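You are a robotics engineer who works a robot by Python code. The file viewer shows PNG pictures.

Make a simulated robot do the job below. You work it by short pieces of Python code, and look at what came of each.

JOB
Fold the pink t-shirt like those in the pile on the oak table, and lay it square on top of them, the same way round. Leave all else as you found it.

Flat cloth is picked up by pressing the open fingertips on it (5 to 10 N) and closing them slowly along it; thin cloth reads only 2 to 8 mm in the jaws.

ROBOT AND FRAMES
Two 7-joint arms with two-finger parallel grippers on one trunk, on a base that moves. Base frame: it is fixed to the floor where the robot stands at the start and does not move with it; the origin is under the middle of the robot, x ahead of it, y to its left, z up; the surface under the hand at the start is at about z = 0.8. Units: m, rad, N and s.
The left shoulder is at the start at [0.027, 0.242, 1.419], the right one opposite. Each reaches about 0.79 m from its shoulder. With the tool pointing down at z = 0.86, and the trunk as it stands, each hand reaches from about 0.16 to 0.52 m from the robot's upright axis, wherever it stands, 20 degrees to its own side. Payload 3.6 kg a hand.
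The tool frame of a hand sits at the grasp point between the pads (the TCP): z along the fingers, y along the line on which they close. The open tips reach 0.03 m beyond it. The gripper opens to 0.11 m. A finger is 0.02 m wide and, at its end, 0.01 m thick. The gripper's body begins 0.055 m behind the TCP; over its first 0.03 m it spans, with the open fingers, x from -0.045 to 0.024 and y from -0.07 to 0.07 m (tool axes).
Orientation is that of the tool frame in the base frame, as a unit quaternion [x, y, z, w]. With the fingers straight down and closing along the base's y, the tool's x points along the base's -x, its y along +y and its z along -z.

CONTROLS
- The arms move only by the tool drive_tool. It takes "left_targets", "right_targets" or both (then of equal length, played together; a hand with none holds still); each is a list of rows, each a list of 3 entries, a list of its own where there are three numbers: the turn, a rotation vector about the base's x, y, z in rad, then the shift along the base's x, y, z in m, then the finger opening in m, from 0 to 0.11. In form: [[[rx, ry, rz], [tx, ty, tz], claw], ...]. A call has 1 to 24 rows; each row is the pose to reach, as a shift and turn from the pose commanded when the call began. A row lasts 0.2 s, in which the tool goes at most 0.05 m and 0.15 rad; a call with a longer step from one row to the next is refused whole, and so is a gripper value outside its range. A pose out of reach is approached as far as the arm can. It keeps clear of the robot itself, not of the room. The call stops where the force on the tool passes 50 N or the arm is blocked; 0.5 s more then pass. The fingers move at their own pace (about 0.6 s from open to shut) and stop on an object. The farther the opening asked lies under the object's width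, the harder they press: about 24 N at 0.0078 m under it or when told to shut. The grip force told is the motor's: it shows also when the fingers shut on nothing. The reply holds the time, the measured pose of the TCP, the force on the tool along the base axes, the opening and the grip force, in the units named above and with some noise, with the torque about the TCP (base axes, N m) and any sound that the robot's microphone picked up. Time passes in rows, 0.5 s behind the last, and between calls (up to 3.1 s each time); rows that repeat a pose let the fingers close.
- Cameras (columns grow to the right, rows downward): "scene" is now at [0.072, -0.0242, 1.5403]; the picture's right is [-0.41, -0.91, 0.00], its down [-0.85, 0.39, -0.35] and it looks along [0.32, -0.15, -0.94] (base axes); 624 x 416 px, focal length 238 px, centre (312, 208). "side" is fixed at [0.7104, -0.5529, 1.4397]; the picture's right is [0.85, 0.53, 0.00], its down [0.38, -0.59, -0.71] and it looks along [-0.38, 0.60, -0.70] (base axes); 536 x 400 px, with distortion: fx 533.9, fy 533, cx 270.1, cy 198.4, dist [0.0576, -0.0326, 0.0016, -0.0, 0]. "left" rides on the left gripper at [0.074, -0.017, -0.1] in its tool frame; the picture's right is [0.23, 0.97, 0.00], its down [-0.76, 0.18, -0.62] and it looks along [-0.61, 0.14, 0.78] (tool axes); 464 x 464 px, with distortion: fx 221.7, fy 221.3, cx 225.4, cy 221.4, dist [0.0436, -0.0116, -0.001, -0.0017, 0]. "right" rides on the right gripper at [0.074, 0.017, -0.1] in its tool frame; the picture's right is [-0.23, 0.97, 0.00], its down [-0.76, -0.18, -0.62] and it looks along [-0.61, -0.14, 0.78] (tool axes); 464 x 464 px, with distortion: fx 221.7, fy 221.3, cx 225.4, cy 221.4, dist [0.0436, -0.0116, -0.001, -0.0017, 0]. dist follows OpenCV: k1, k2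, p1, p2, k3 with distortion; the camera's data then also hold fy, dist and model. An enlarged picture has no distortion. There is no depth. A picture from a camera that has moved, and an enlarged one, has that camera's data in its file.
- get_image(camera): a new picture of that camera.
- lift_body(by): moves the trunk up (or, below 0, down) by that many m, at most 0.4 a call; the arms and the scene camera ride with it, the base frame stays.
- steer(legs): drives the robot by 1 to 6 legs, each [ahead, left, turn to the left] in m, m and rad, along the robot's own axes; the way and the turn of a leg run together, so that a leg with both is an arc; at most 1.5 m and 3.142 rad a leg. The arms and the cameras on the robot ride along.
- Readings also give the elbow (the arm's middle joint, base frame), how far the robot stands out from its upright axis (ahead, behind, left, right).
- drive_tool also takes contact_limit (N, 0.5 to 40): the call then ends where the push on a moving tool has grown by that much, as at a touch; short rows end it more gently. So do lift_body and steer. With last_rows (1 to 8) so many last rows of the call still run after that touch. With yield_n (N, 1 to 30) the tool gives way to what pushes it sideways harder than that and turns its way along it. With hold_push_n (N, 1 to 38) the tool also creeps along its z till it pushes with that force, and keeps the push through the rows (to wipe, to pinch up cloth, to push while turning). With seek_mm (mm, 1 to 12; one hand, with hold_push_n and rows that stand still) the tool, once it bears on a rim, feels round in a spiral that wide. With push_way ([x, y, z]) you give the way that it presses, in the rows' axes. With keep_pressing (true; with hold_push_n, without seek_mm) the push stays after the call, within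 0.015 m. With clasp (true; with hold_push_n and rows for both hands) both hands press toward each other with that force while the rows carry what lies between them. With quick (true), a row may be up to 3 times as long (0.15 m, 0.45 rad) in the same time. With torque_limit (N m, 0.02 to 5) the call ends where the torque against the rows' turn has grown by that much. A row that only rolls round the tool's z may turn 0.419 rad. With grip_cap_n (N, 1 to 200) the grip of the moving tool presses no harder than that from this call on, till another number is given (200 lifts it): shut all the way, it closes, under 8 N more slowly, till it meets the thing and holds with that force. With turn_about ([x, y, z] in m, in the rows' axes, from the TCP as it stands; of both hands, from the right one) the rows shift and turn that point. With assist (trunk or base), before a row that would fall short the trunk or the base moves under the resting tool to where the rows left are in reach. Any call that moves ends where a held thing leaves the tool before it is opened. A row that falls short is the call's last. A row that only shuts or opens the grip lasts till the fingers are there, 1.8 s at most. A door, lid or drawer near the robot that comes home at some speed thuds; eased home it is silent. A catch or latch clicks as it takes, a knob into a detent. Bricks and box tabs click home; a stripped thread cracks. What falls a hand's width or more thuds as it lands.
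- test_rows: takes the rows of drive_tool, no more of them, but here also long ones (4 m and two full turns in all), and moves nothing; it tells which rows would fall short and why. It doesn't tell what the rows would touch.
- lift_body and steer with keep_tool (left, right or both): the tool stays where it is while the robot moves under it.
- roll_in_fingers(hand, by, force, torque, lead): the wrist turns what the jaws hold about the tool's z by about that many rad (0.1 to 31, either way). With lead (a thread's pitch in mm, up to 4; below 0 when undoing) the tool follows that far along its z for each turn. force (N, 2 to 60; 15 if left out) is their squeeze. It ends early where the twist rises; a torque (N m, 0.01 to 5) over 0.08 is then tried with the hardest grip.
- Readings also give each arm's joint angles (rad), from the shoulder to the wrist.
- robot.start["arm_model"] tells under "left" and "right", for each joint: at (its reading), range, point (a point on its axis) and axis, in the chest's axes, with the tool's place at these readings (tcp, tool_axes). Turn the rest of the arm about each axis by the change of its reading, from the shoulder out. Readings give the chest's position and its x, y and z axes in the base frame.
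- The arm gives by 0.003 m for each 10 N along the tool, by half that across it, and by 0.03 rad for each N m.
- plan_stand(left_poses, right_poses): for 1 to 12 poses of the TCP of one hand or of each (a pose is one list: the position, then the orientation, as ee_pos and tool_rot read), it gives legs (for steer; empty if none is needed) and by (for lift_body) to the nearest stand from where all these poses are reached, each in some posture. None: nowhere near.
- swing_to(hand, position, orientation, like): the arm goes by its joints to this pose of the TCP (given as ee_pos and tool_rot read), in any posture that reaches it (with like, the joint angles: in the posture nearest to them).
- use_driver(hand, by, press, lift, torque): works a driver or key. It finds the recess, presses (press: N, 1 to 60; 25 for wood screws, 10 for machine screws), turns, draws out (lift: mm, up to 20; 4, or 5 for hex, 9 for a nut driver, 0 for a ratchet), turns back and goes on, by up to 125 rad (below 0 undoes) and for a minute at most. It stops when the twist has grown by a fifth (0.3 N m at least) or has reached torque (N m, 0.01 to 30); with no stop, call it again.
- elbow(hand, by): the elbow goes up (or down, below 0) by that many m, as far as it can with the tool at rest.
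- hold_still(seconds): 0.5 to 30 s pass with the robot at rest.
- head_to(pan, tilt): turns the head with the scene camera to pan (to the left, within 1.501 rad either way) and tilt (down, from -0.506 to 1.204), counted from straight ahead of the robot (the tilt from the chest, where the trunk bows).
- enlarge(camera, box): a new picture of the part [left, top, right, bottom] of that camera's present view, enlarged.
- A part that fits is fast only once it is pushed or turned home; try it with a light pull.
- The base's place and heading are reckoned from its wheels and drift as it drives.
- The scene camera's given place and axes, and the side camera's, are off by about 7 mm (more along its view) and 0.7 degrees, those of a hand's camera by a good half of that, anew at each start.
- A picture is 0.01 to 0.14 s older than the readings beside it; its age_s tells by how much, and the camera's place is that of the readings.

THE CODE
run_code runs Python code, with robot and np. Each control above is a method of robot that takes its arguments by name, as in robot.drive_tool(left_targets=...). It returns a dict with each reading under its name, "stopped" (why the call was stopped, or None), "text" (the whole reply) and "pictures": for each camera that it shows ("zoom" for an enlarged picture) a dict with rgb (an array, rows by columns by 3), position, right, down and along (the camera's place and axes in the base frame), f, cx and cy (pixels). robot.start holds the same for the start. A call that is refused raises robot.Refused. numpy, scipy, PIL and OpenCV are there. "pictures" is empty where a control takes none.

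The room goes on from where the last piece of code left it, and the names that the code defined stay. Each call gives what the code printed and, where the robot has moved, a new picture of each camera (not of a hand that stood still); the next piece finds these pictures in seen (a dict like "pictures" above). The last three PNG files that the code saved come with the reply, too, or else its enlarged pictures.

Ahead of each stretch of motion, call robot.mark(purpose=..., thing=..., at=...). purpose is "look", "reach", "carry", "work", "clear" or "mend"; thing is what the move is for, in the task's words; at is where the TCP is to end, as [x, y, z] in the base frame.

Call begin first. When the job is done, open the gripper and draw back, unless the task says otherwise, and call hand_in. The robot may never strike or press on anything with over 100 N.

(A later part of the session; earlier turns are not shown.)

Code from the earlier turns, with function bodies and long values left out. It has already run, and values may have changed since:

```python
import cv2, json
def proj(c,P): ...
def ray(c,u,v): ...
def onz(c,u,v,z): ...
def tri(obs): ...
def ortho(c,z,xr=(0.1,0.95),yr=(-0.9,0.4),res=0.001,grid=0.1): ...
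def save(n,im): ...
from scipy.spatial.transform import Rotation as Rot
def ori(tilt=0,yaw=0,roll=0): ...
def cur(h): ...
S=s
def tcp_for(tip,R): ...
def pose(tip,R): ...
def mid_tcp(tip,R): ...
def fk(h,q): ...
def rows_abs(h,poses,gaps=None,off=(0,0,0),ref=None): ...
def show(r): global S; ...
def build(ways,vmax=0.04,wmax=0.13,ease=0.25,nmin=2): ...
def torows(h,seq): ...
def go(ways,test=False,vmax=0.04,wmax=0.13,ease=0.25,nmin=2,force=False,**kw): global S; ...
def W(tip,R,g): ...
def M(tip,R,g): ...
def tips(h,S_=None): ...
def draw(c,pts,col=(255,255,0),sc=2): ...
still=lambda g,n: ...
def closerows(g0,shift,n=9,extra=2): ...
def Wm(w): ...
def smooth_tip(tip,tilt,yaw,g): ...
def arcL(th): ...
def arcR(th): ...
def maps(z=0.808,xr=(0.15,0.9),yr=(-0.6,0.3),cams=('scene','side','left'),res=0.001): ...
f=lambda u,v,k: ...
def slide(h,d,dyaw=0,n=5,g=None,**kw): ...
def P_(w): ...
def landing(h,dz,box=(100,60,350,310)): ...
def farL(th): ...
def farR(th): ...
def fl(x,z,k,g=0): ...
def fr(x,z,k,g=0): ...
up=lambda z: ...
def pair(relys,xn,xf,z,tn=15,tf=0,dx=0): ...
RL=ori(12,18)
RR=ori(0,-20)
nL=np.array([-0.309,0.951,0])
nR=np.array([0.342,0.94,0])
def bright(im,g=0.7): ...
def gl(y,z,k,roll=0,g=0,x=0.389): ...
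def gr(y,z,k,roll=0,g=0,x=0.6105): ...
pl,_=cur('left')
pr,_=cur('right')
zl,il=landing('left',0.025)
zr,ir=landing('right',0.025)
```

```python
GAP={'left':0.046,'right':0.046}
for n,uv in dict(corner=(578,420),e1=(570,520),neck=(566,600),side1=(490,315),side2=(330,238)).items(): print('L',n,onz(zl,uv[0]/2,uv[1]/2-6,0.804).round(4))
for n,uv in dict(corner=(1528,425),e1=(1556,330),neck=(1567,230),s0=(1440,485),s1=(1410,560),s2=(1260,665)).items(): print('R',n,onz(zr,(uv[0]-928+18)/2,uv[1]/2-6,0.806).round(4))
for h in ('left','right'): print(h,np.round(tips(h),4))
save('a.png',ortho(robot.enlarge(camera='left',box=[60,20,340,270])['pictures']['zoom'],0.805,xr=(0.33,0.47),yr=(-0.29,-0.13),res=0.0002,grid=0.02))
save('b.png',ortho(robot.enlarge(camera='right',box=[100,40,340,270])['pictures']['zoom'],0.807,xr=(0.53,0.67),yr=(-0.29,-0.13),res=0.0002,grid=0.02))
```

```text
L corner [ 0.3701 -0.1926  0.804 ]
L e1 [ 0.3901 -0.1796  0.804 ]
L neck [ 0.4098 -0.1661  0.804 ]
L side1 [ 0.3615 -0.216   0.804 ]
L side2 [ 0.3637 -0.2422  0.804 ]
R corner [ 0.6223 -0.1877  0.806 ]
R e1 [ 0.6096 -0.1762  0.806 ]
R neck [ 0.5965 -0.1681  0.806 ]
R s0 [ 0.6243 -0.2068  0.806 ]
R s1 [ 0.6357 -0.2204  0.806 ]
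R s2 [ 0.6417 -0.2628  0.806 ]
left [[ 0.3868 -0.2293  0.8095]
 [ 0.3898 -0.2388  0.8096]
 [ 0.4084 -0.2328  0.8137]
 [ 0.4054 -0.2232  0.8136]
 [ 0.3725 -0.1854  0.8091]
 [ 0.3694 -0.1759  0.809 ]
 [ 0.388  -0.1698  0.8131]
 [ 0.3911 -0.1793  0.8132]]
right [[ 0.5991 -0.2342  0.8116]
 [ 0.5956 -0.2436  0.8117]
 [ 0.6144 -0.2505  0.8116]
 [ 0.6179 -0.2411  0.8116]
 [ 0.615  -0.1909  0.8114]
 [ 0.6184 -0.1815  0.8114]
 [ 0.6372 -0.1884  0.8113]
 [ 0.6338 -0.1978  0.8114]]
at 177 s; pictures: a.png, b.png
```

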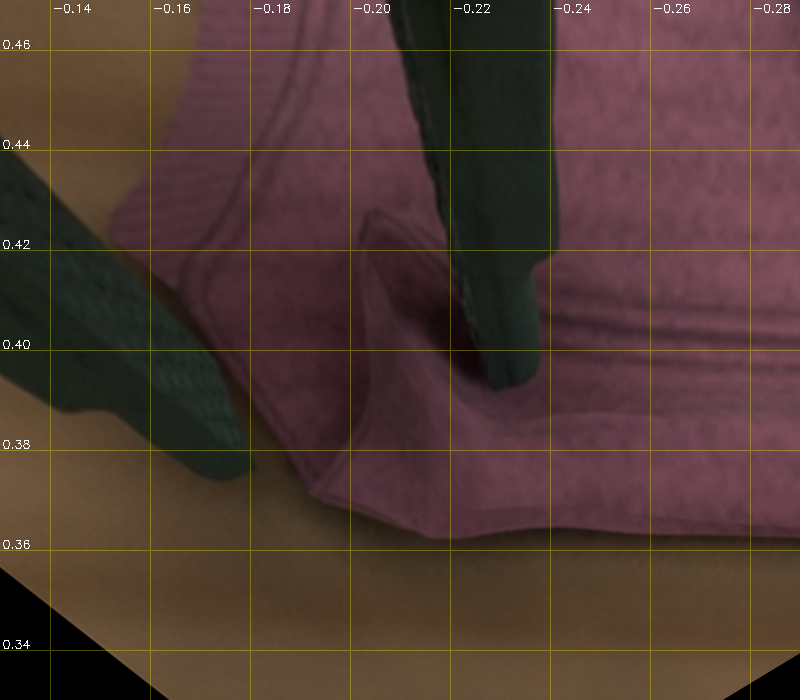

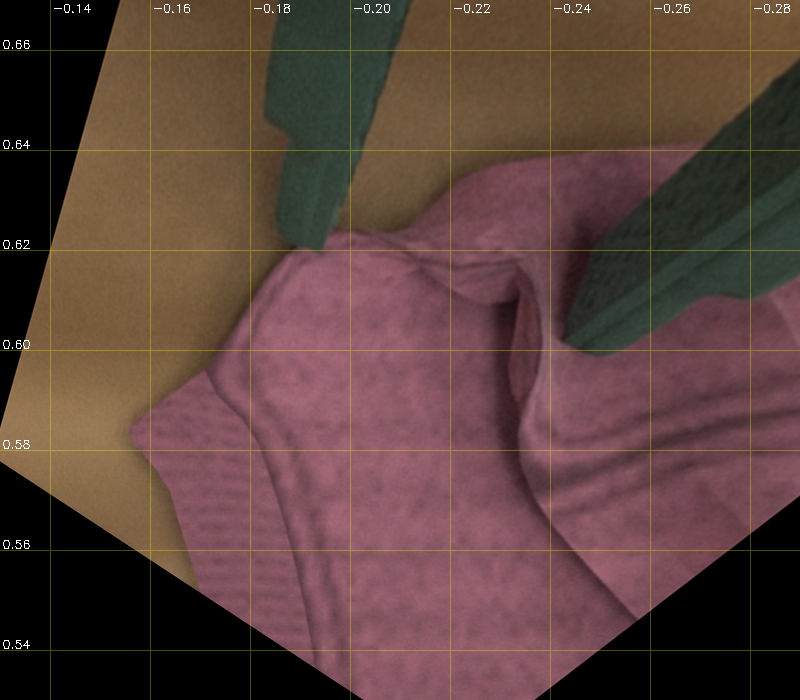

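```python
def RX(a): return Rot.from_euler('x',a,degrees=True)
g=0.056
def PL(y,z,roll,gap,x=0.393):
    R=RX(roll)*ori(12,8); return (np.array([x,y,z])-0.03*R.apply([0,0,1])-0.01*R.apply([1,0,0]),R,gap)
def PR(y,z,roll,gap,x=0.603): return M([x,y,z],RX(roll)*ori(0,-8),gap)
pl,_=cur('left'); pr,_=cur('right')
r=go({'left':[(pl+[0.001,-0.002,0.016],RL,0.05),PL(-0.2195,0.824,-2.3,g),PL(-0.2195,0.808,-2.3,g)],
      'right':[(pr+[-0.004,-0.002,0.016],RR,0.05),PR(-0.2205,0.826,-2.3,g),PR(-0.2205,0.81,-2.3,g)]},vmax=0.012)
if r:
    show(robot.drive_tool(left_targets=still(g,4),right_targets=still(g,4),hold_push_n=8,push_way=[0,0,-1]))
    for h in('left','right'): print(h,np.round(tips(h),4)[[0,4]],S[h+'_ft_torque'])
    save('a.png',bright(np.hstack([robot.enlarge(camera=h,box=[120,90,330,300])['pictures']['zoom']['rgb'] for h in('left','right')])))
```

```text
5 rows: every row is in reach
stopped: None  t 178.3
left [ 0.3962 -0.2178  0.839 ] F [0.1, 0.4, 0.4] gap 0.0548 grip 0.0 q [1.712, 0.312, -2.136, 2.168, 1.412, -1.407, 2.557] elb [0.4201, 0.0311, 1.1609]
right [ 0.6033 -0.2192  0.8406] F [0.0, -0.2, 0.3] gap 0.0544 grip 0.0 q [1.257, -0.321, -1.019, 0.565, 1.337, -1.885, 1.539] elb [0.3869, -0.403, 1.064]
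left joints allow a turn about the tool's z of: [5.76, -0.349] | right joints allow a turn about the tool's z of: [1.396, -4.538] | trunk travel left (down, up): [-0.296, 0.467] | robot x, y, heading: [0.0475, -0.289, 0.015] | stands out: [0.61, 0.32, 0.38, 0.31] | chest position: [0.1021, -0.2882, 1.1827]
stopped: None  t 179.5
left [ 0.3963 -0.2182  0.834 ] F [-0.1, 1.5, 9.9] gap 0.0544 grip 0.1 q [1.696, 0.311, -2.142, 2.157, 1.393, -1.405, 2.557] elb [0.42, 0.0312, 1.1571]
right [ 0.6033 -0.2193  0.8352] F [-0.6, -0.9, 8.2] gap 0.0544 grip 0.0 q [1.257, -0.333, -1.023, 0.534, 1.319, -1.85, 1.511] elb [0.3859, -0.4001, 1.0649]
left joints allow a turn about the tool's z of: [5.76, -0.524] | right joints allow a turn about the tool's z of: [1.571, -4.538] | trunk travel left (down, up): [-0.296, 0.467] | robot x, y, heading: [0.0475, -0.289, 0.015] | stands out: [0.61, 0.32, 0.38, 0.31] | chest position: [0.101, -0.2884, 1.183]
left [[ 0.3966 -0.2468  0.8036]
 [ 0.3889 -0.193   0.8016]] [0.03, 0.02, -0.01]
right [[ 0.5896 -0.2458  0.8061]
 [ 0.5973 -0.192   0.8042]] [0.02, -0.02, 0.01]
at 180 s; pictures: scene, right, left, side, a.png
```

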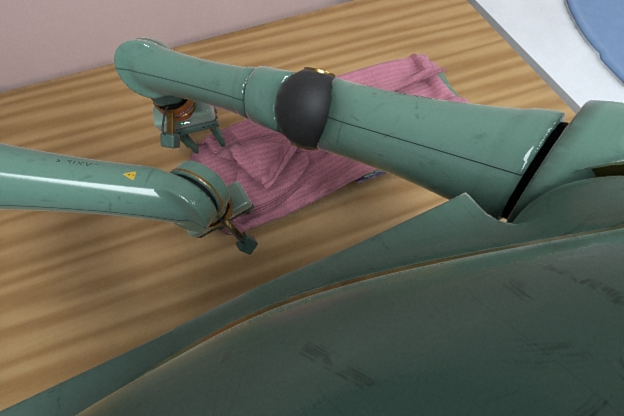

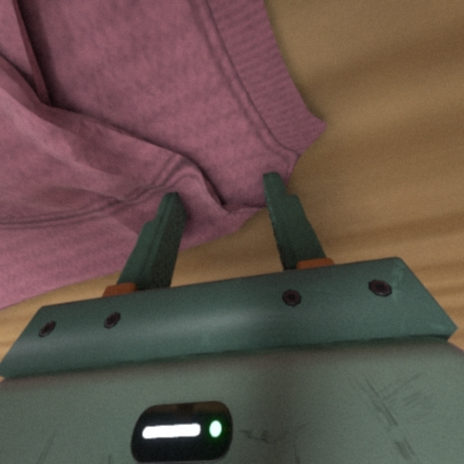

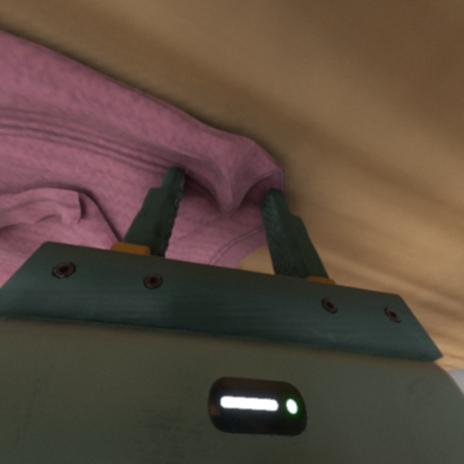

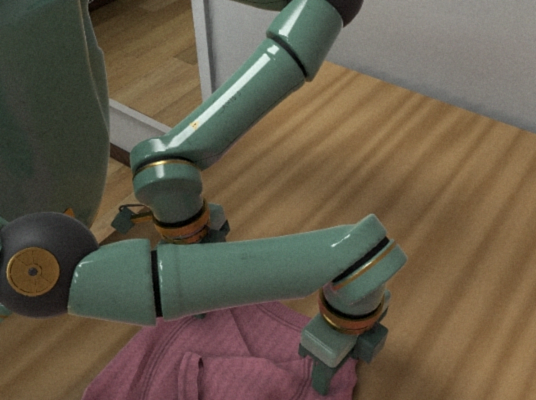

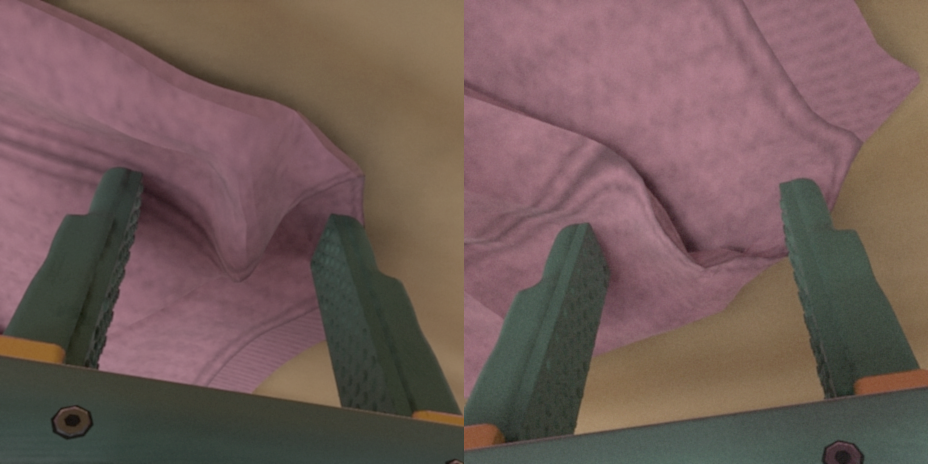

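```python
def closeroll(g0,nvec,n=9,extra=2):
    rows=closerows(g0,-0.75*np.array(nvec),n=n,extra=0)
    for r_ in rows:
        a=min(5.5,np.degrees(np.arctan(0.0024/(max(r_[2],0.008)+0.01))))-2.1
        r_[0]=[float(-np.radians(max(a,0))),0,0]
    return rows+[rows[-1]]*extra
show(robot.drive_tool(left_targets=closeroll(0.0544,[-0.139,0.99,0]),right_targets=closeroll(0.0544,[0.139,0.99,0]),hold_push_n=7,push_way=[0,0,-1]))
GAP={'left':0,'right':0}
save('a.png',bright(np.hstack([robot.enlarge(camera=h,box=[120,90,330,300])['pictures']['zoom']['rgb'] for h in('left','right')])))
save('b.png',bright(robot.enlarge(camera='scene',box=[150,90,330,250])['pictures']['zoom']['rgb']))
```

```text
stopped: None  t 186.7
left [ 0.399  -0.2362  0.8343] F [0.6, 2.5, 7.0] gap 0.0078 grip 8.2 q [1.672, 0.298, -2.11, 2.136, 1.361, -1.372, 2.548] elb [0.4211, 0.0271, 1.1502]
right [ 0.6009 -0.2358  0.8359] F [-0.9, 2.1, 7.1] gap 0.0078 grip 10.0 q [1.232, -0.29, -1.03, 0.623, 1.332, -1.957, 1.585] elb [0.388, -0.4121, 1.056]
left joints allow a turn about the tool's z of: [5.76, -0.524] | right joints allow a turn about the tool's z of: [1.396, -4.538] | trunk travel left (down, up): [-0.296, 0.467] | robot x, y, heading: [0.0475, -0.2889, 0.015] | stands out: [0.61, 0.32, 0.38, 0.31] | chest position: [0.1012, -0.2879, 1.1828]
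at 187 s; pictures: scene, right, left, side, a.png, b.png
```

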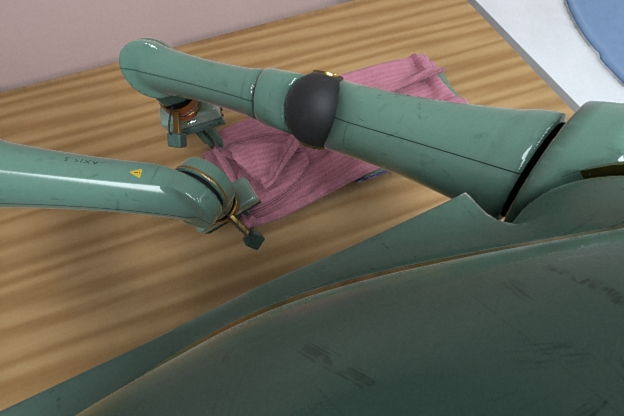

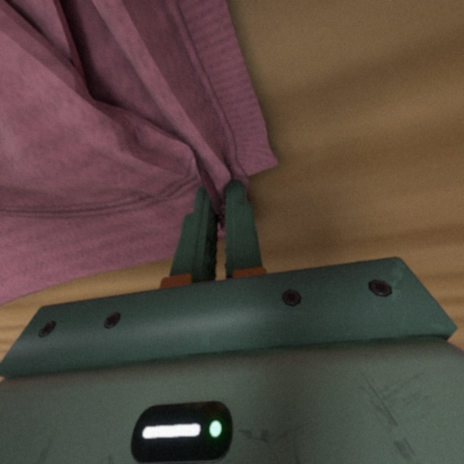

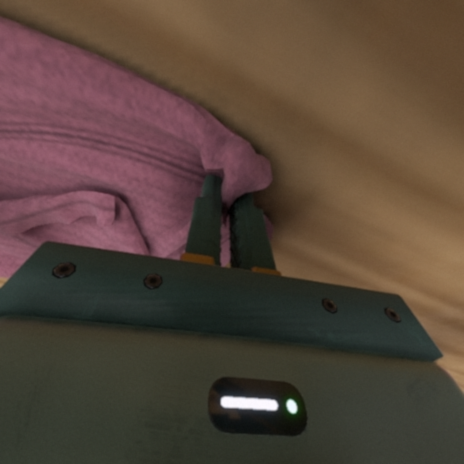

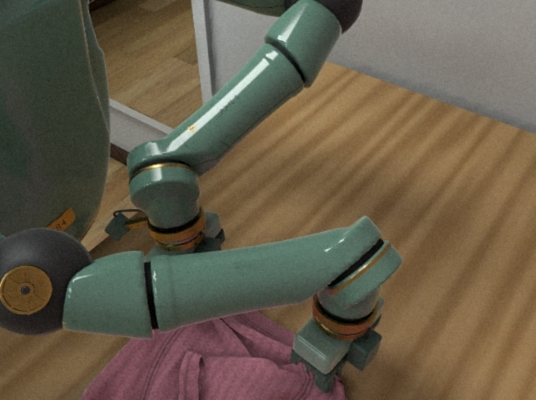

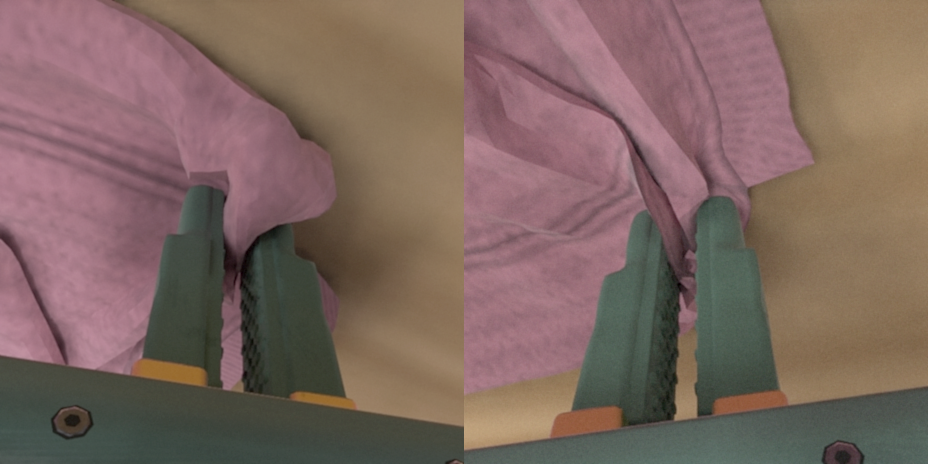

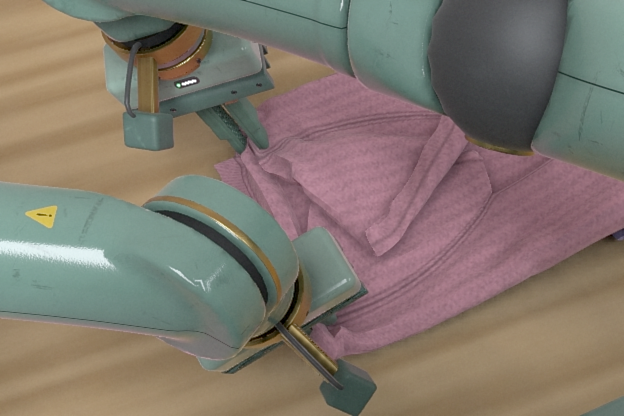

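```python
def gl(y,z,k,roll=0,g=0,x=0.405): return M([x,y,z+0.001],RX(roll)*ori(12,8-16*k),g)
def gr(y,z,k,roll=0,g=0,x=0.602): return M([x,y,z+0.002],RX(roll)*ori(0,-8+16*k),g)
robot.mark(purpose='work',thing='pink t-shirt: fold the collar half over onto the pile',at=[0.60,-0.79,0.88])
r=go({'left':[gl(-0.241,0.83,0,-5),gl(-0.258,0.895,0.1,-4)],'right':[gr(-0.241,0.83,0,-5),gr(-0.258,0.895,0.1,-4)]},vmax=0.012)
if r and not r['stopped'] and min(S['left_finger_gap'],S['right_finger_gap'])>0.005:
    r=go({'left':[gl(-0.295,0.96,0.2,-4),gl(-0.355,1.01,0.33,-6)],'right':[gr(-0.295,0.96,0.2,-4),gr(-0.355,1.01,0.33,-6)]},vmax=0.022)
save('a.png',bright(np.hstack([robot.get_image(camera=h)['pictures'][h]['rgb'] for h in('left','right')])))
```

```text
9 rows: every row is in reach
stopped: None  t 189.1
left [ 0.3986 -0.2561  0.9222] F [0.6, 0.1, -0.5] gap 0.0063 grip 4.8 q [1.895, 0.258, -1.984, 2.211, 1.667, -1.429, 2.536] elb [0.4219, 0.0122, 1.222]
right [ 0.6021 -0.2586  0.9236] F [-0.4, -0.1, -0.2] gap 0.007 grip 8.2 q [1.271, -0.169, -0.915, 0.949, 1.625, -2.4, 1.887] elb [0.4051, -0.45, 1.0641]
left joints allow a turn about the tool's z of: [5.585, -0.349] | right joints allow a turn about the tool's z of: [1.047, -4.887] | trunk travel left (down, up): [-0.296, 0.467] | robot x, y, heading: [0.0475, -0.289, 0.015] | stands out: [0.61, 0.32, 0.37, 0.3] | chest position: [0.1023, -0.2885, 1.1827]
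8 rows: every row is in reach
stopped: None  t 191.2
left [ 0.3988 -0.3527  1.04  ] F [0.7, 0.0, -0.1] gap 0.0063 grip 4.6 q [2.124, 0.031, -1.737, 1.969, 2.101, -1.504, 2.402] elb [0.407, -0.0601, 1.298]
right [ 0.6022 -0.351   1.042 ] F [-0.4, -0.2, -0.5] gap 0.007 grip 7.7 q [1.655, 0.206, -1.281, 1.267, 2.306, -2.436, 2.019] elb [0.4372, -0.561, 1.167]
left joints allow a turn about the tool's z of: [6.109, -1.571] | right joints allow a turn about the tool's z of: [1.745, -5.236] | trunk travel left (down, up): [-0.296, 0.467] | robot x, y, heading: [0.0475, -0.2889, 0.015] | stands out: [0.61, 0.32, 0.3, 0.35] | chest position: [0.1024, -0.2884, 1.1829]
at 191 s; pictures: scene, right, left, side, a.png
```

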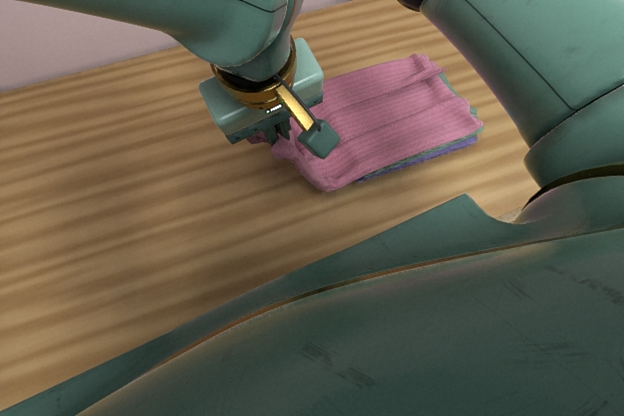

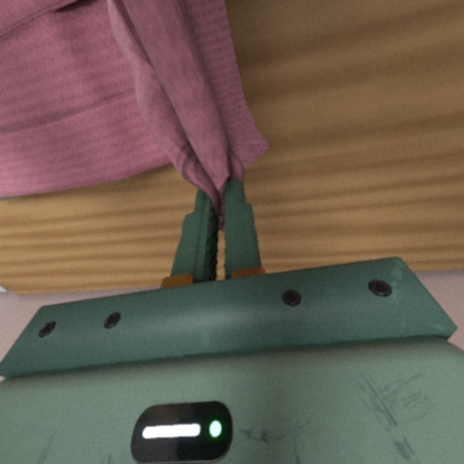

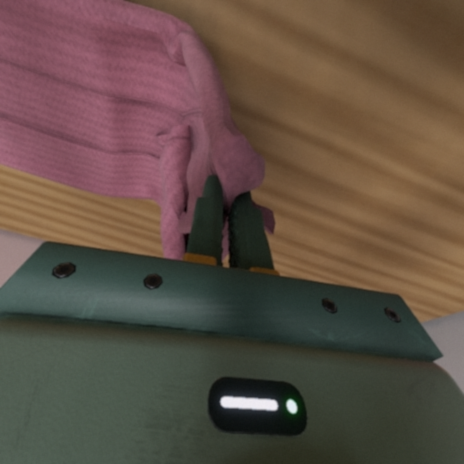

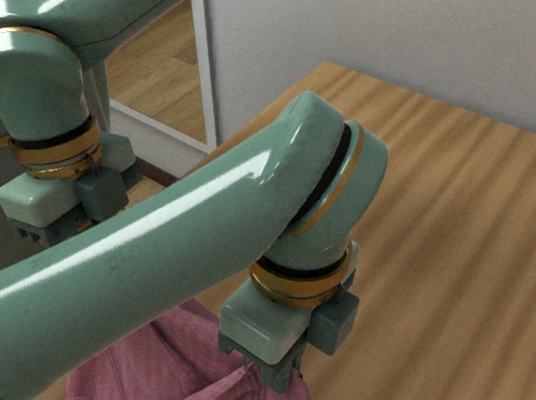

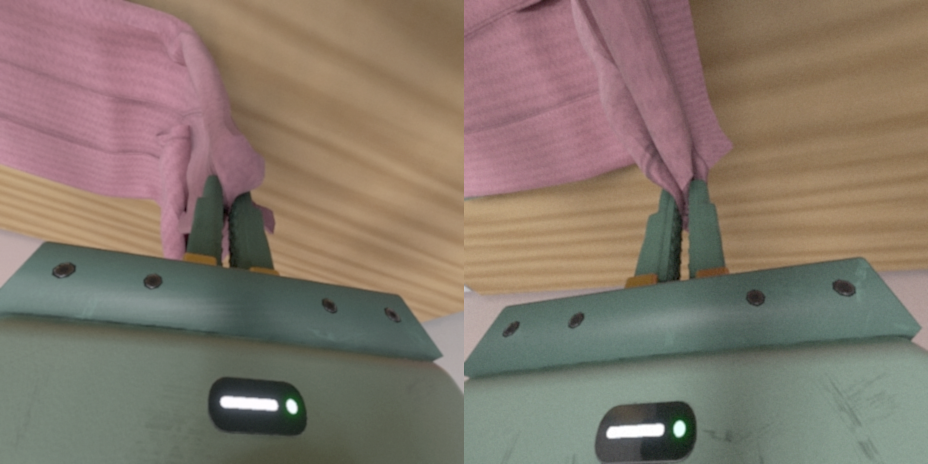

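```python
for roll in (35,50):
    print(roll,robot.plan_stand(left_poses=[P_(gl(-0.775,0.862,1,roll))],right_poses=[P_(gr(-0.775,0.862,1,roll))])['text'])
show(robot.steer(legs=[[-0.004,-0.32,0]]))
save('a.png',bright(robot.enlarge(camera='scene',box=[60,80,400,300])['pictures']['zoom']['rgb']))
```

```text
35 legs: [[0.0, -0.45, 0.0]]
by: 0.0
50 legs: [[0.0, -0.525, 0.0]]
by: 0.0
stopped: None  t 194.7
left [ 0.3992 -0.6706  1.0405] F [0.4, 0.5, -0.4] gap 0.0063 grip 4.7 q [2.124, 0.033, -1.737, 1.97, 2.101, -1.504, 2.402] elb [0.406, -0.379, 1.2982]
right [ 0.6025 -0.6678  1.042 ] F [-0.5, -0.3, -0.4] gap 0.007 grip 8.3 q [1.656, 0.202, -1.286, 1.267, 2.302, -2.438, 2.023] elb [0.4381, -0.8789, 1.168]
trunk travel left (down, up): [-0.296, 0.467] | robot x, y, heading: [0.0496, -0.6096, 0.021] | stands out: [0.61, 0.32, 0.3, 0.35] | chest position: [0.1021, -0.6076, 1.1828]
at 195 s; pictures: scene, right, left, side, a.png
```

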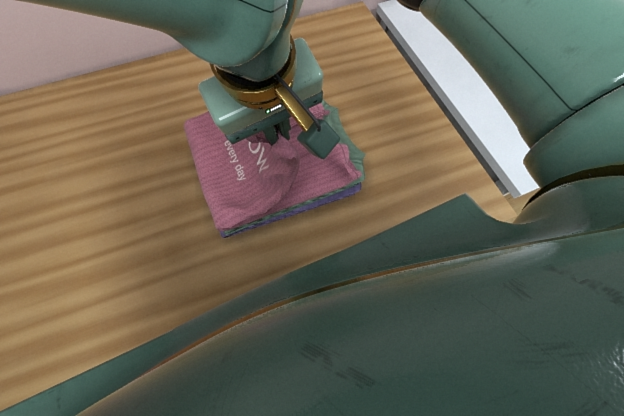

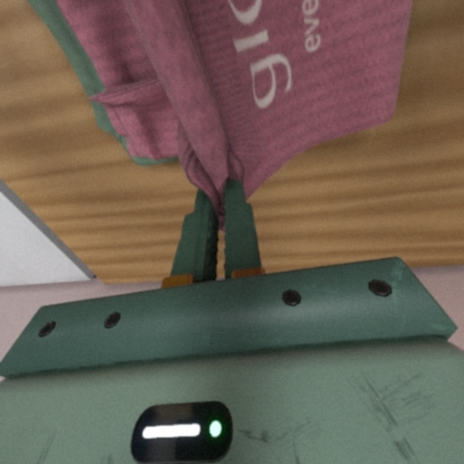

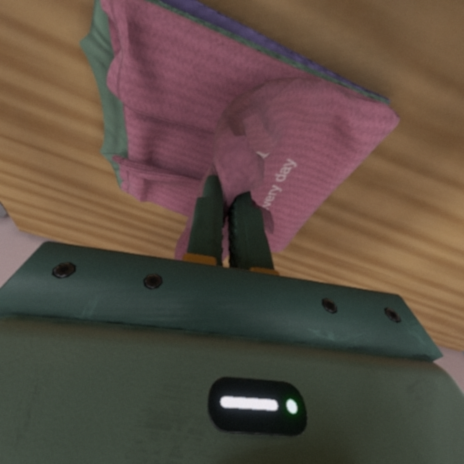

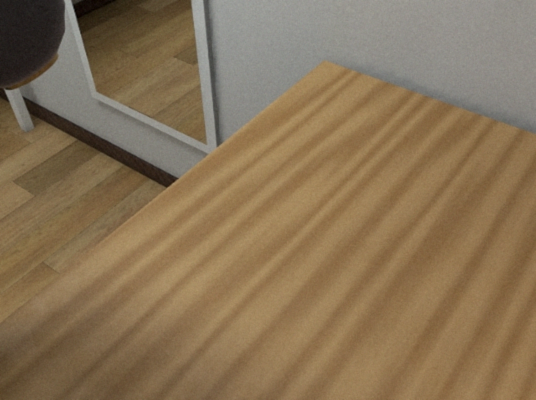

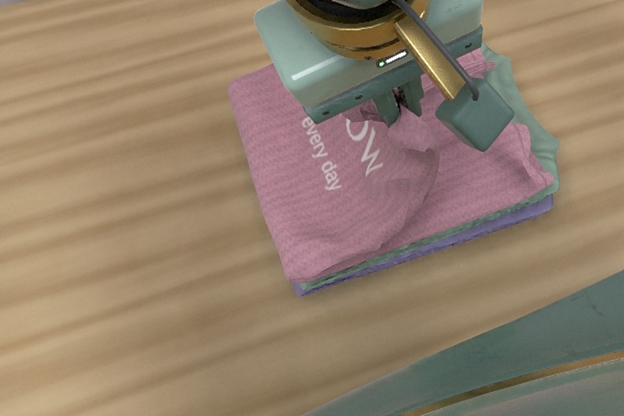

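```python
m=maps(z=0.843,xr=(0.28,0.72),yr=(-0.95,-0.42),cams=('scene','left','right'),res=0.0007)
```

```text
at 195 s; pictures: a.png, b.png, c.png
```

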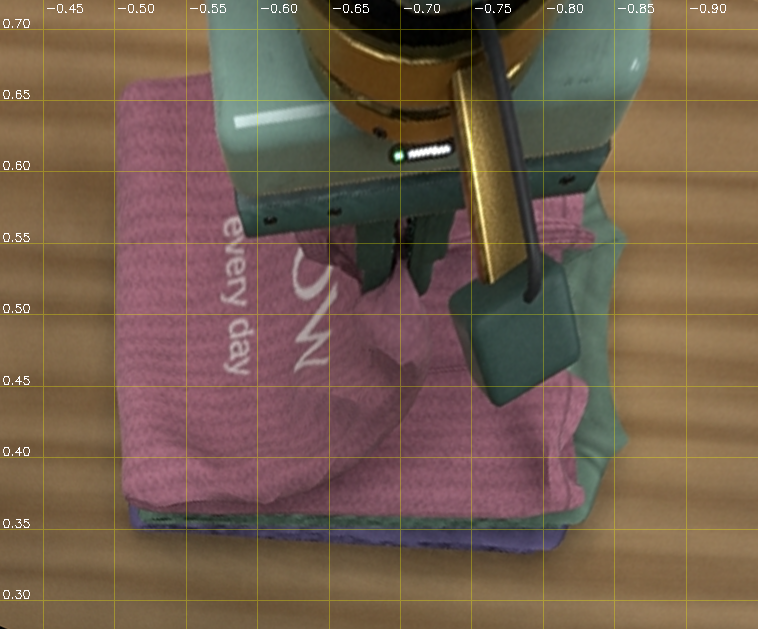

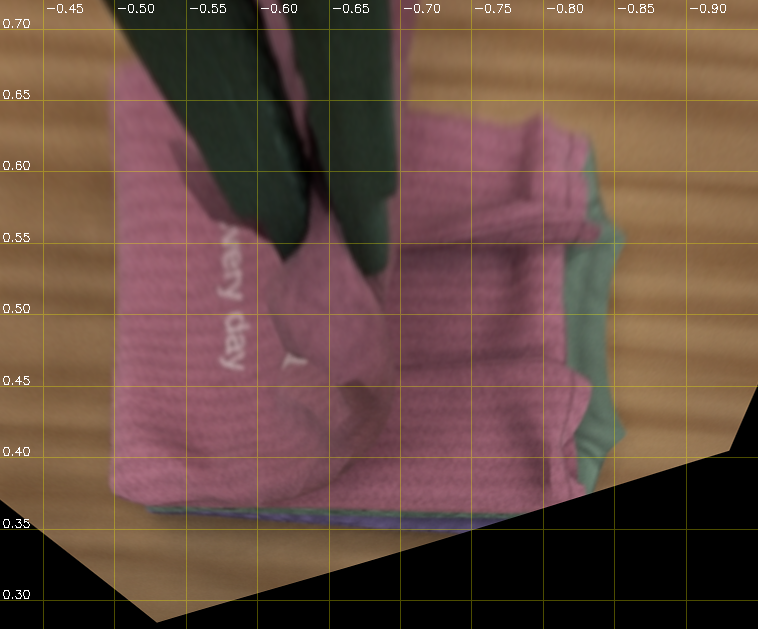

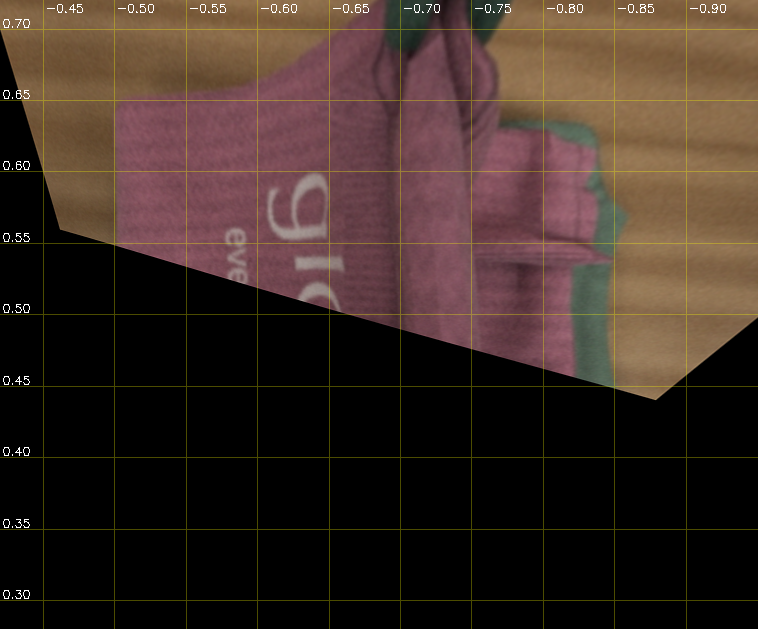

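```python
r=go({'left':[gl(-0.70,0.978,0.7,18,x=0.403)],'right':[gr(-0.70,0.978,0.7,18,x=0.601)]},vmax=0.02,wmax=0.09)
if r and not r['stopped']:
    show(robot.steer(legs=[[-0.004,-0.19,0]],keep_tool='both'))
    go({'left':[gl(-0.735,0.932,0.85,35,x=0.402),gl(-0.76,0.888,0.95,47,x=0.401),gl(-0.768,0.866,1,50,x=0.40)],
        'right':[gr(-0.735,0.932,0.85,35,x=0.60),gr(-0.76,0.888,0.95,47,x=0.599),gr(-0.768,0.866,1,50,x=0.598)]},vmax=0.016,wmax=0.09,test=True)
    m=maps(z=0.843,xr=(0.28,0.72),yr=(-0.95,-0.42),cams=('scene',),res=0.0007)
```

```text
5 rows: every row is in reach
stopped: None  t 196.8
left [ 0.397  -0.7096  1.007 ] F [0.8, 0.1, -0.1] gap 0.0059 grip 4.5 q [2.162, -0.36, -1.871, 1.573, 2.423, -1.785, 2.253] elb [0.3781, -0.4959, 1.2919]
right [ 0.6008 -0.7103  1.0082] F [-0.7, 0.1, -0.1] gap 0.007 grip 7.0 q [1.318, 0.429, -0.895, 1.491, 2.101, -2.187, 1.632] elb [0.4049, -0.9529, 1.0809]
left joints allow a turn about the tool's z of: [5.934, -0.873] | right joints allow a turn about the tool's z of: [1.571, -4.887] | trunk travel left (down, up): [-0.296, 0.467] | robot x, y, heading: [0.0496, -0.6092, 0.021] | stands out: [0.6, 0.32, 0.31, 0.43] | chest position: [0.1025, -0.6083, 1.1822]
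stopped: None  t 201.4
left [ 0.3972 -0.7085  1.0068] F [0.7, 0.1, -0.2] gap 0.0059 grip 4.6 q [2.213, 0.216, -1.972, 2.227, 2.199, -1.696, 2.295] elb [0.394, -0.508, 1.317]
right [ 0.6014 -0.7076  1.0081] F [-0.7, -0.4, -0.4] gap 0.007 grip 7.2 q [1.429, -0.08, -0.99, 1.07, 1.843, -2.026, 1.635] elb [0.4271, -0.9829, 1.1071]
trunk travel left (down, up): [-0.297, 0.467] | robot x, y, heading: [0.0477, -0.8036, 0.023] | stands out: [0.61, 0.32, 0.36, 0.3] | chest position: [0.1028, -0.7986, 1.1832]
10 rows: every row is in reach
at 201 s; pictures: scene, right, left, side, a.png
```

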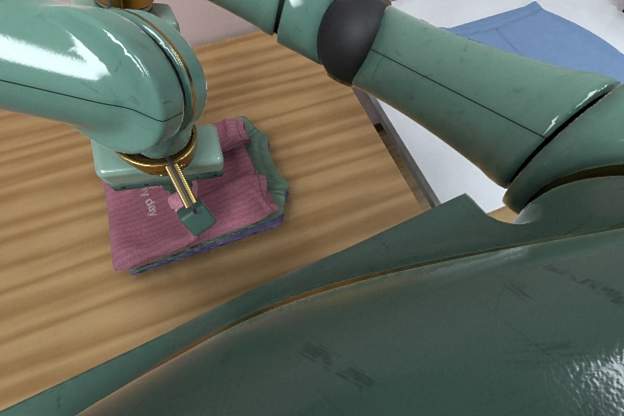

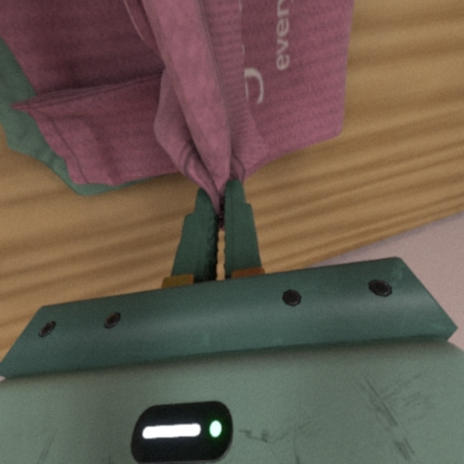

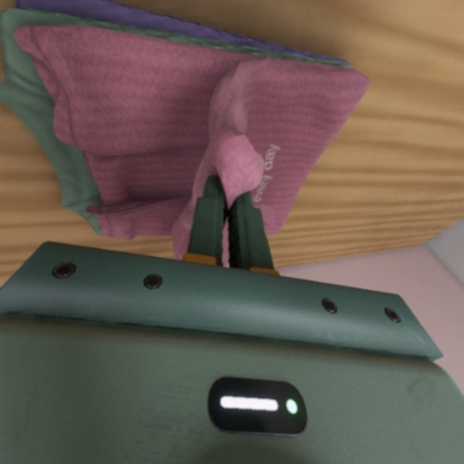

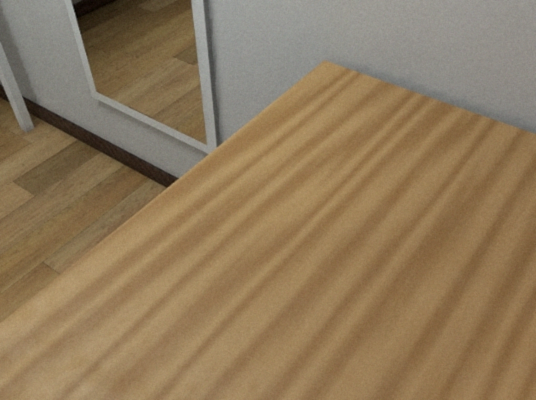

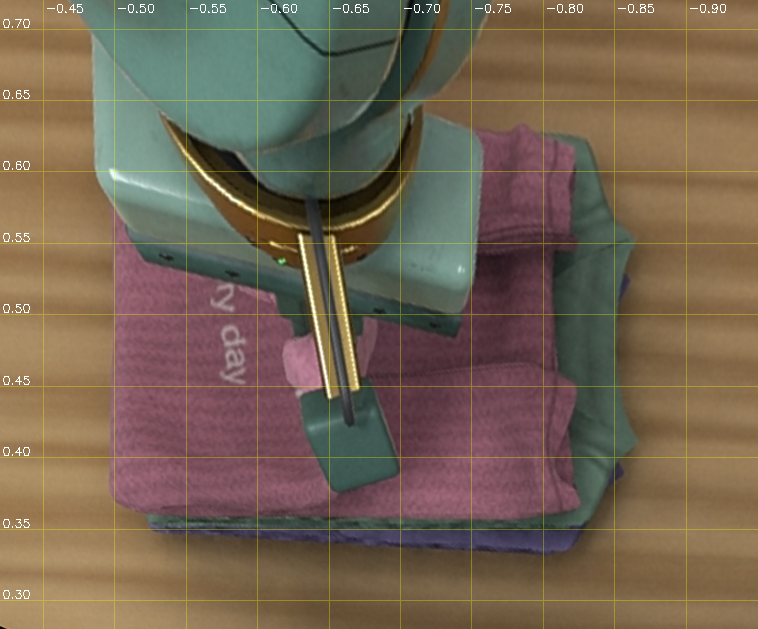

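```python
r=go({'left':[gl(-0.738,0.932,0.85,35,x=0.402),gl(-0.765,0.892,0.95,47,x=0.40),gl(-0.778,0.872,1,50,x=0.399)],
      'right':[gr(-0.738,0.932,0.85,35,x=0.60),gr(-0.765,0.892,0.95,47,x=0.598),gr(-0.778,0.872,1,50,x=0.597)]},vmax=0.016,wmax=0.09)
m=maps(z=0.848,xr=(0.28,0.72),yr=(-0.95,-0.42),cams=('scene',),res=0.0007)
save('b.png',bright(robot.enlarge(camera='scene',box=[80,100,320,290])['pictures']['zoom']['rgb']))
```

```text
10 rows: every row is in reach
stopped: None  t 203.9
left [ 0.3931 -0.7996  0.8927] F [0.4, 0.3, -0.1] gap 0.0059 grip 4.1 q [1.742, -0.412, -2.135, 1.504, 2.541, -2.375, 2.522] elb [0.3961, -0.697, 1.17]
right [ 0.5971 -0.8008  0.8936] F [-0.5, 0.1, 0.0] gap 0.0067 grip 7.2 q [0.874, 0.236, -0.637, 1.354, 1.77, -1.585, 0.925] elb [0.3512, -1.09, 0.965]
left joints allow a turn about the tool's z of: [5.934, -0.349] | right joints allow a turn about the tool's z of: [2.094, -3.84] | trunk travel left (down, up): [-0.297, 0.467] | robot x, y, heading: [0.0477, -0.8035, 0.023] | stands out: [0.6, 0.32, 0.31, 0.37] | chest position: [0.1033, -0.7984, 1.1826]
at 204 s; pictures: scene, right, left, side, a.png, b.png
```

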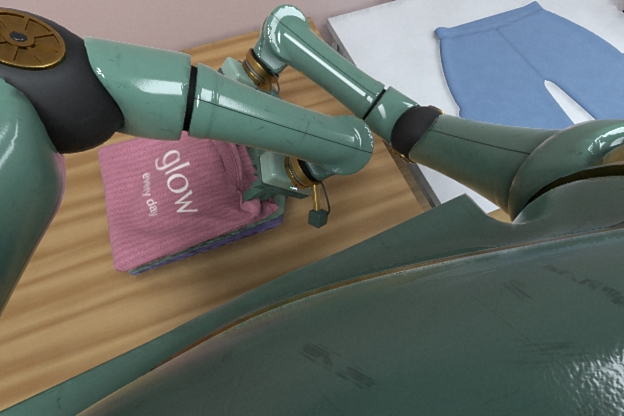

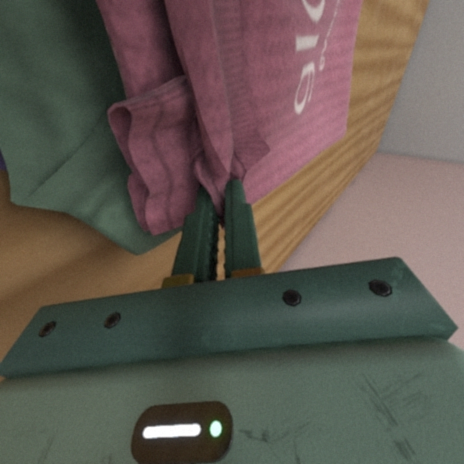

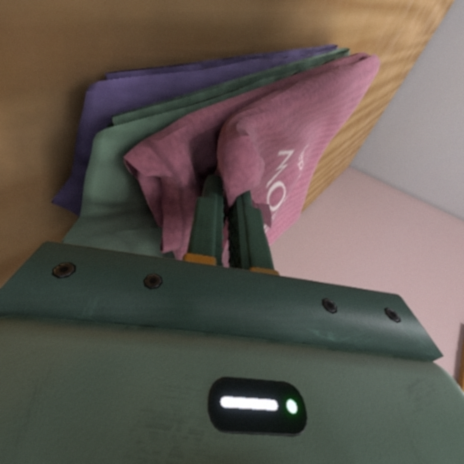

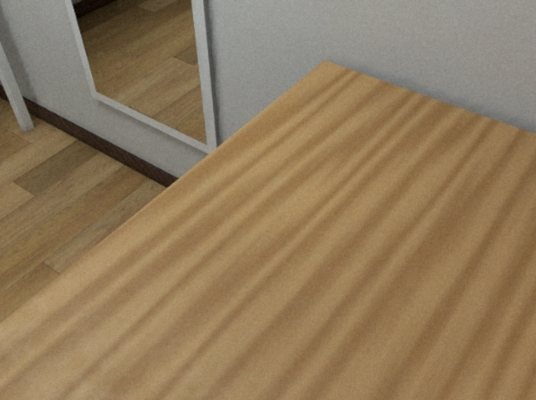

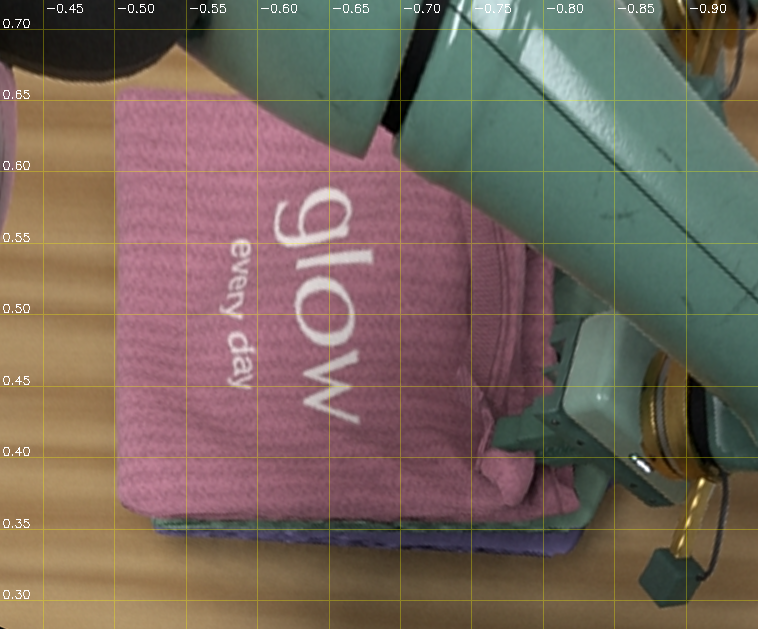

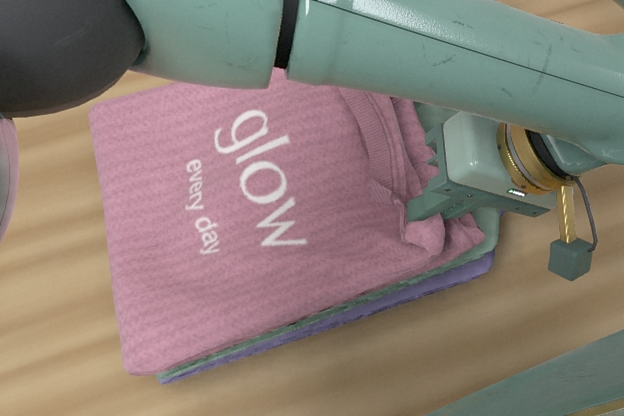

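```python
r=go({'left':[gl(-0.784,0.867,1,50,x=0.398)],'right':[gr(-0.784,0.867,1,50,x=0.597)]},vmax=0.006)
robot.mark(purpose='clear',thing='pink t-shirt',at=[0.597,-0.84,0.945])
r=go({'left':[gl(-0.779,0.873,1,50,0.022,x=0.398),gl(-0.773,0.881,1,50,0.042,x=0.398),gl(-0.80,0.897,1,50,0.045,x=0.398),gl(-0.822,0.92,1,42,0.045,x=0.398)],
      'right':[gr(-0.779,0.873,1,50,0.022,x=0.597),gr(-0.773,0.881,1,50,0.042,x=0.597),gr(-0.80,0.897,1,50,0.045,x=0.597),gr(-0.822,0.92,1,42,0.045,x=0.597)]},vmax=0.009)
save('a.png',bright(np.hstack([robot.enlarge(camera=h,box=[20,0,400,300])['pictures']['zoom']['rgb'] for h in('left','right')])))
save('b.png',bright(robot.enlarge(camera='scene',box=[80,100,320,290])['pictures']['zoom']['rgb']))
```

```text
2 rows: every row is in reach
stopped: None  t 204.7
left [ 0.3919 -0.8055  0.8872] F [0.6, 0.6, -0.2] gap 0.0063 grip 5.0 q [1.684, -0.41, -2.11, 1.47, 2.552, -2.461, 2.58] elb [0.3951, -0.6969, 1.1549]
right [ 0.5969 -0.8069  0.8886] F [-0.7, 0.3, 0.6] gap 0.0067 grip 6.7 q [0.86, 0.246, -0.627, 1.351, 1.775, -1.58, 0.897] elb [0.3469, -1.093, 0.9632]
left joints allow a turn about the tool's z of: [5.76, -0.349] | right joints allow a turn about the tool's z of: [2.094, -3.84] | trunk travel left (down, up): [-0.297, 0.467] | robot x, y, heading: [0.0477, -0.8036, 0.023] | stands out: [0.6, 0.32, 0.31, 0.38] | chest position: [0.1031, -0.7984, 1.1829]
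12 rows: every row is in reach
stopped: None  t 207.5
left [ 0.3913 -0.842   0.944 ] F [0.1, 0.2, 0.1] gap 0.0444 grip 0.1 q [1.766, -0.391, -1.911, 1.499, 2.625, -2.531, 2.63] elb [0.3968, -0.6928, 1.1842]
right [ 0.5971 -0.8425  0.9435] F [-0.2, 0.1, -0.3] gap 0.0444 grip 0.1 q [0.995, 0.36, -0.695, 1.475, 1.878, -1.747, 1.145] elb [0.368, -1.126, 1.0]
left joints allow a turn about the tool's z of: [5.934, -0.349] | right joints allow a turn about the tool's z of: [1.92, -4.189] | trunk travel left (down, up): [-0.297, 0.467] | robot x, y, heading: [0.0477, -0.8036, 0.023] | stands out: [0.6, 0.32, 0.31, 0.41] | chest position: [0.1026, -0.7986, 1.1837]
at 208 s; pictures: scene, right, left, side, a.png, b.png
```

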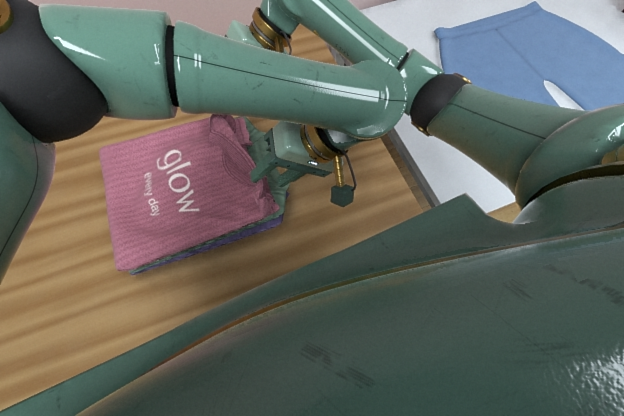

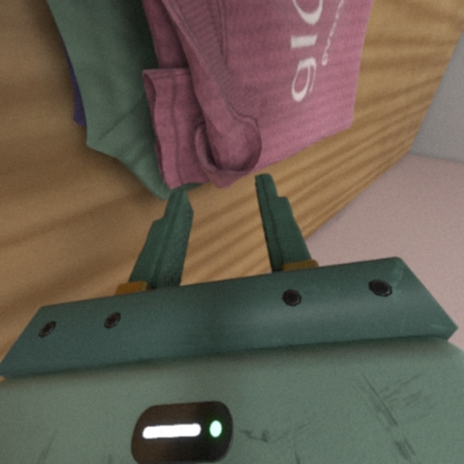

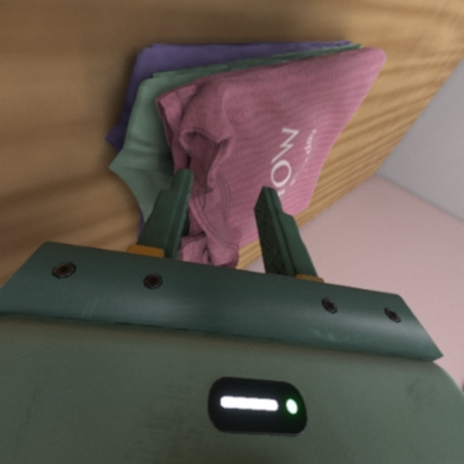

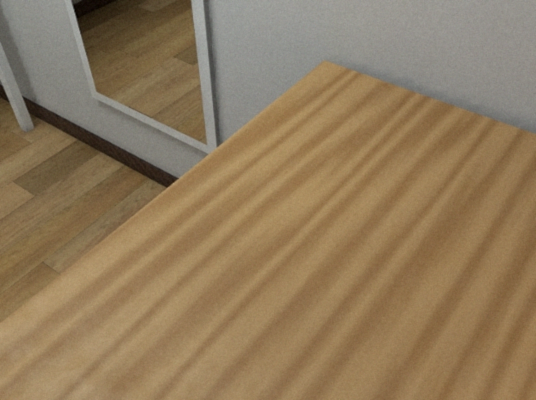

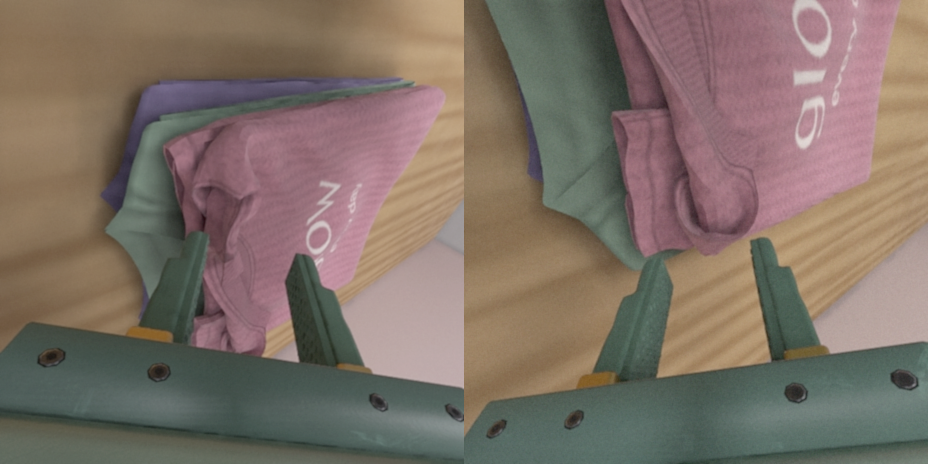

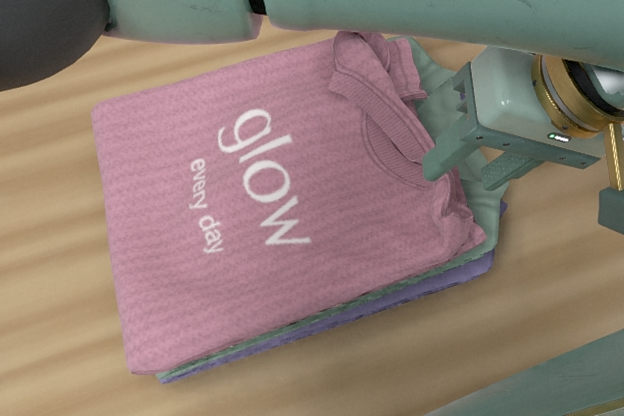

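```python
zs=robot.enlarge(camera='scene',box=[180,105,300,235])['pictures']['zoom']
zl=robot.enlarge(camera='left',box=[120,70,320,270])['pictures']['zoom']
zr=robot.enlarge(camera='right',box=[110,0,310,200])['pictures']['zoom']
up2=lambda z:bright(cv2.resize(z['rgb'],None,fx=2,fy=2,interpolation=cv2.INTER_CUBIC),0.85)
save('a.png',up2(zs));save('b.png',up2(zl));save('c.png',up2(zr))
```

```text
at 208 s; pictures: a.png, b.png, c.png
```

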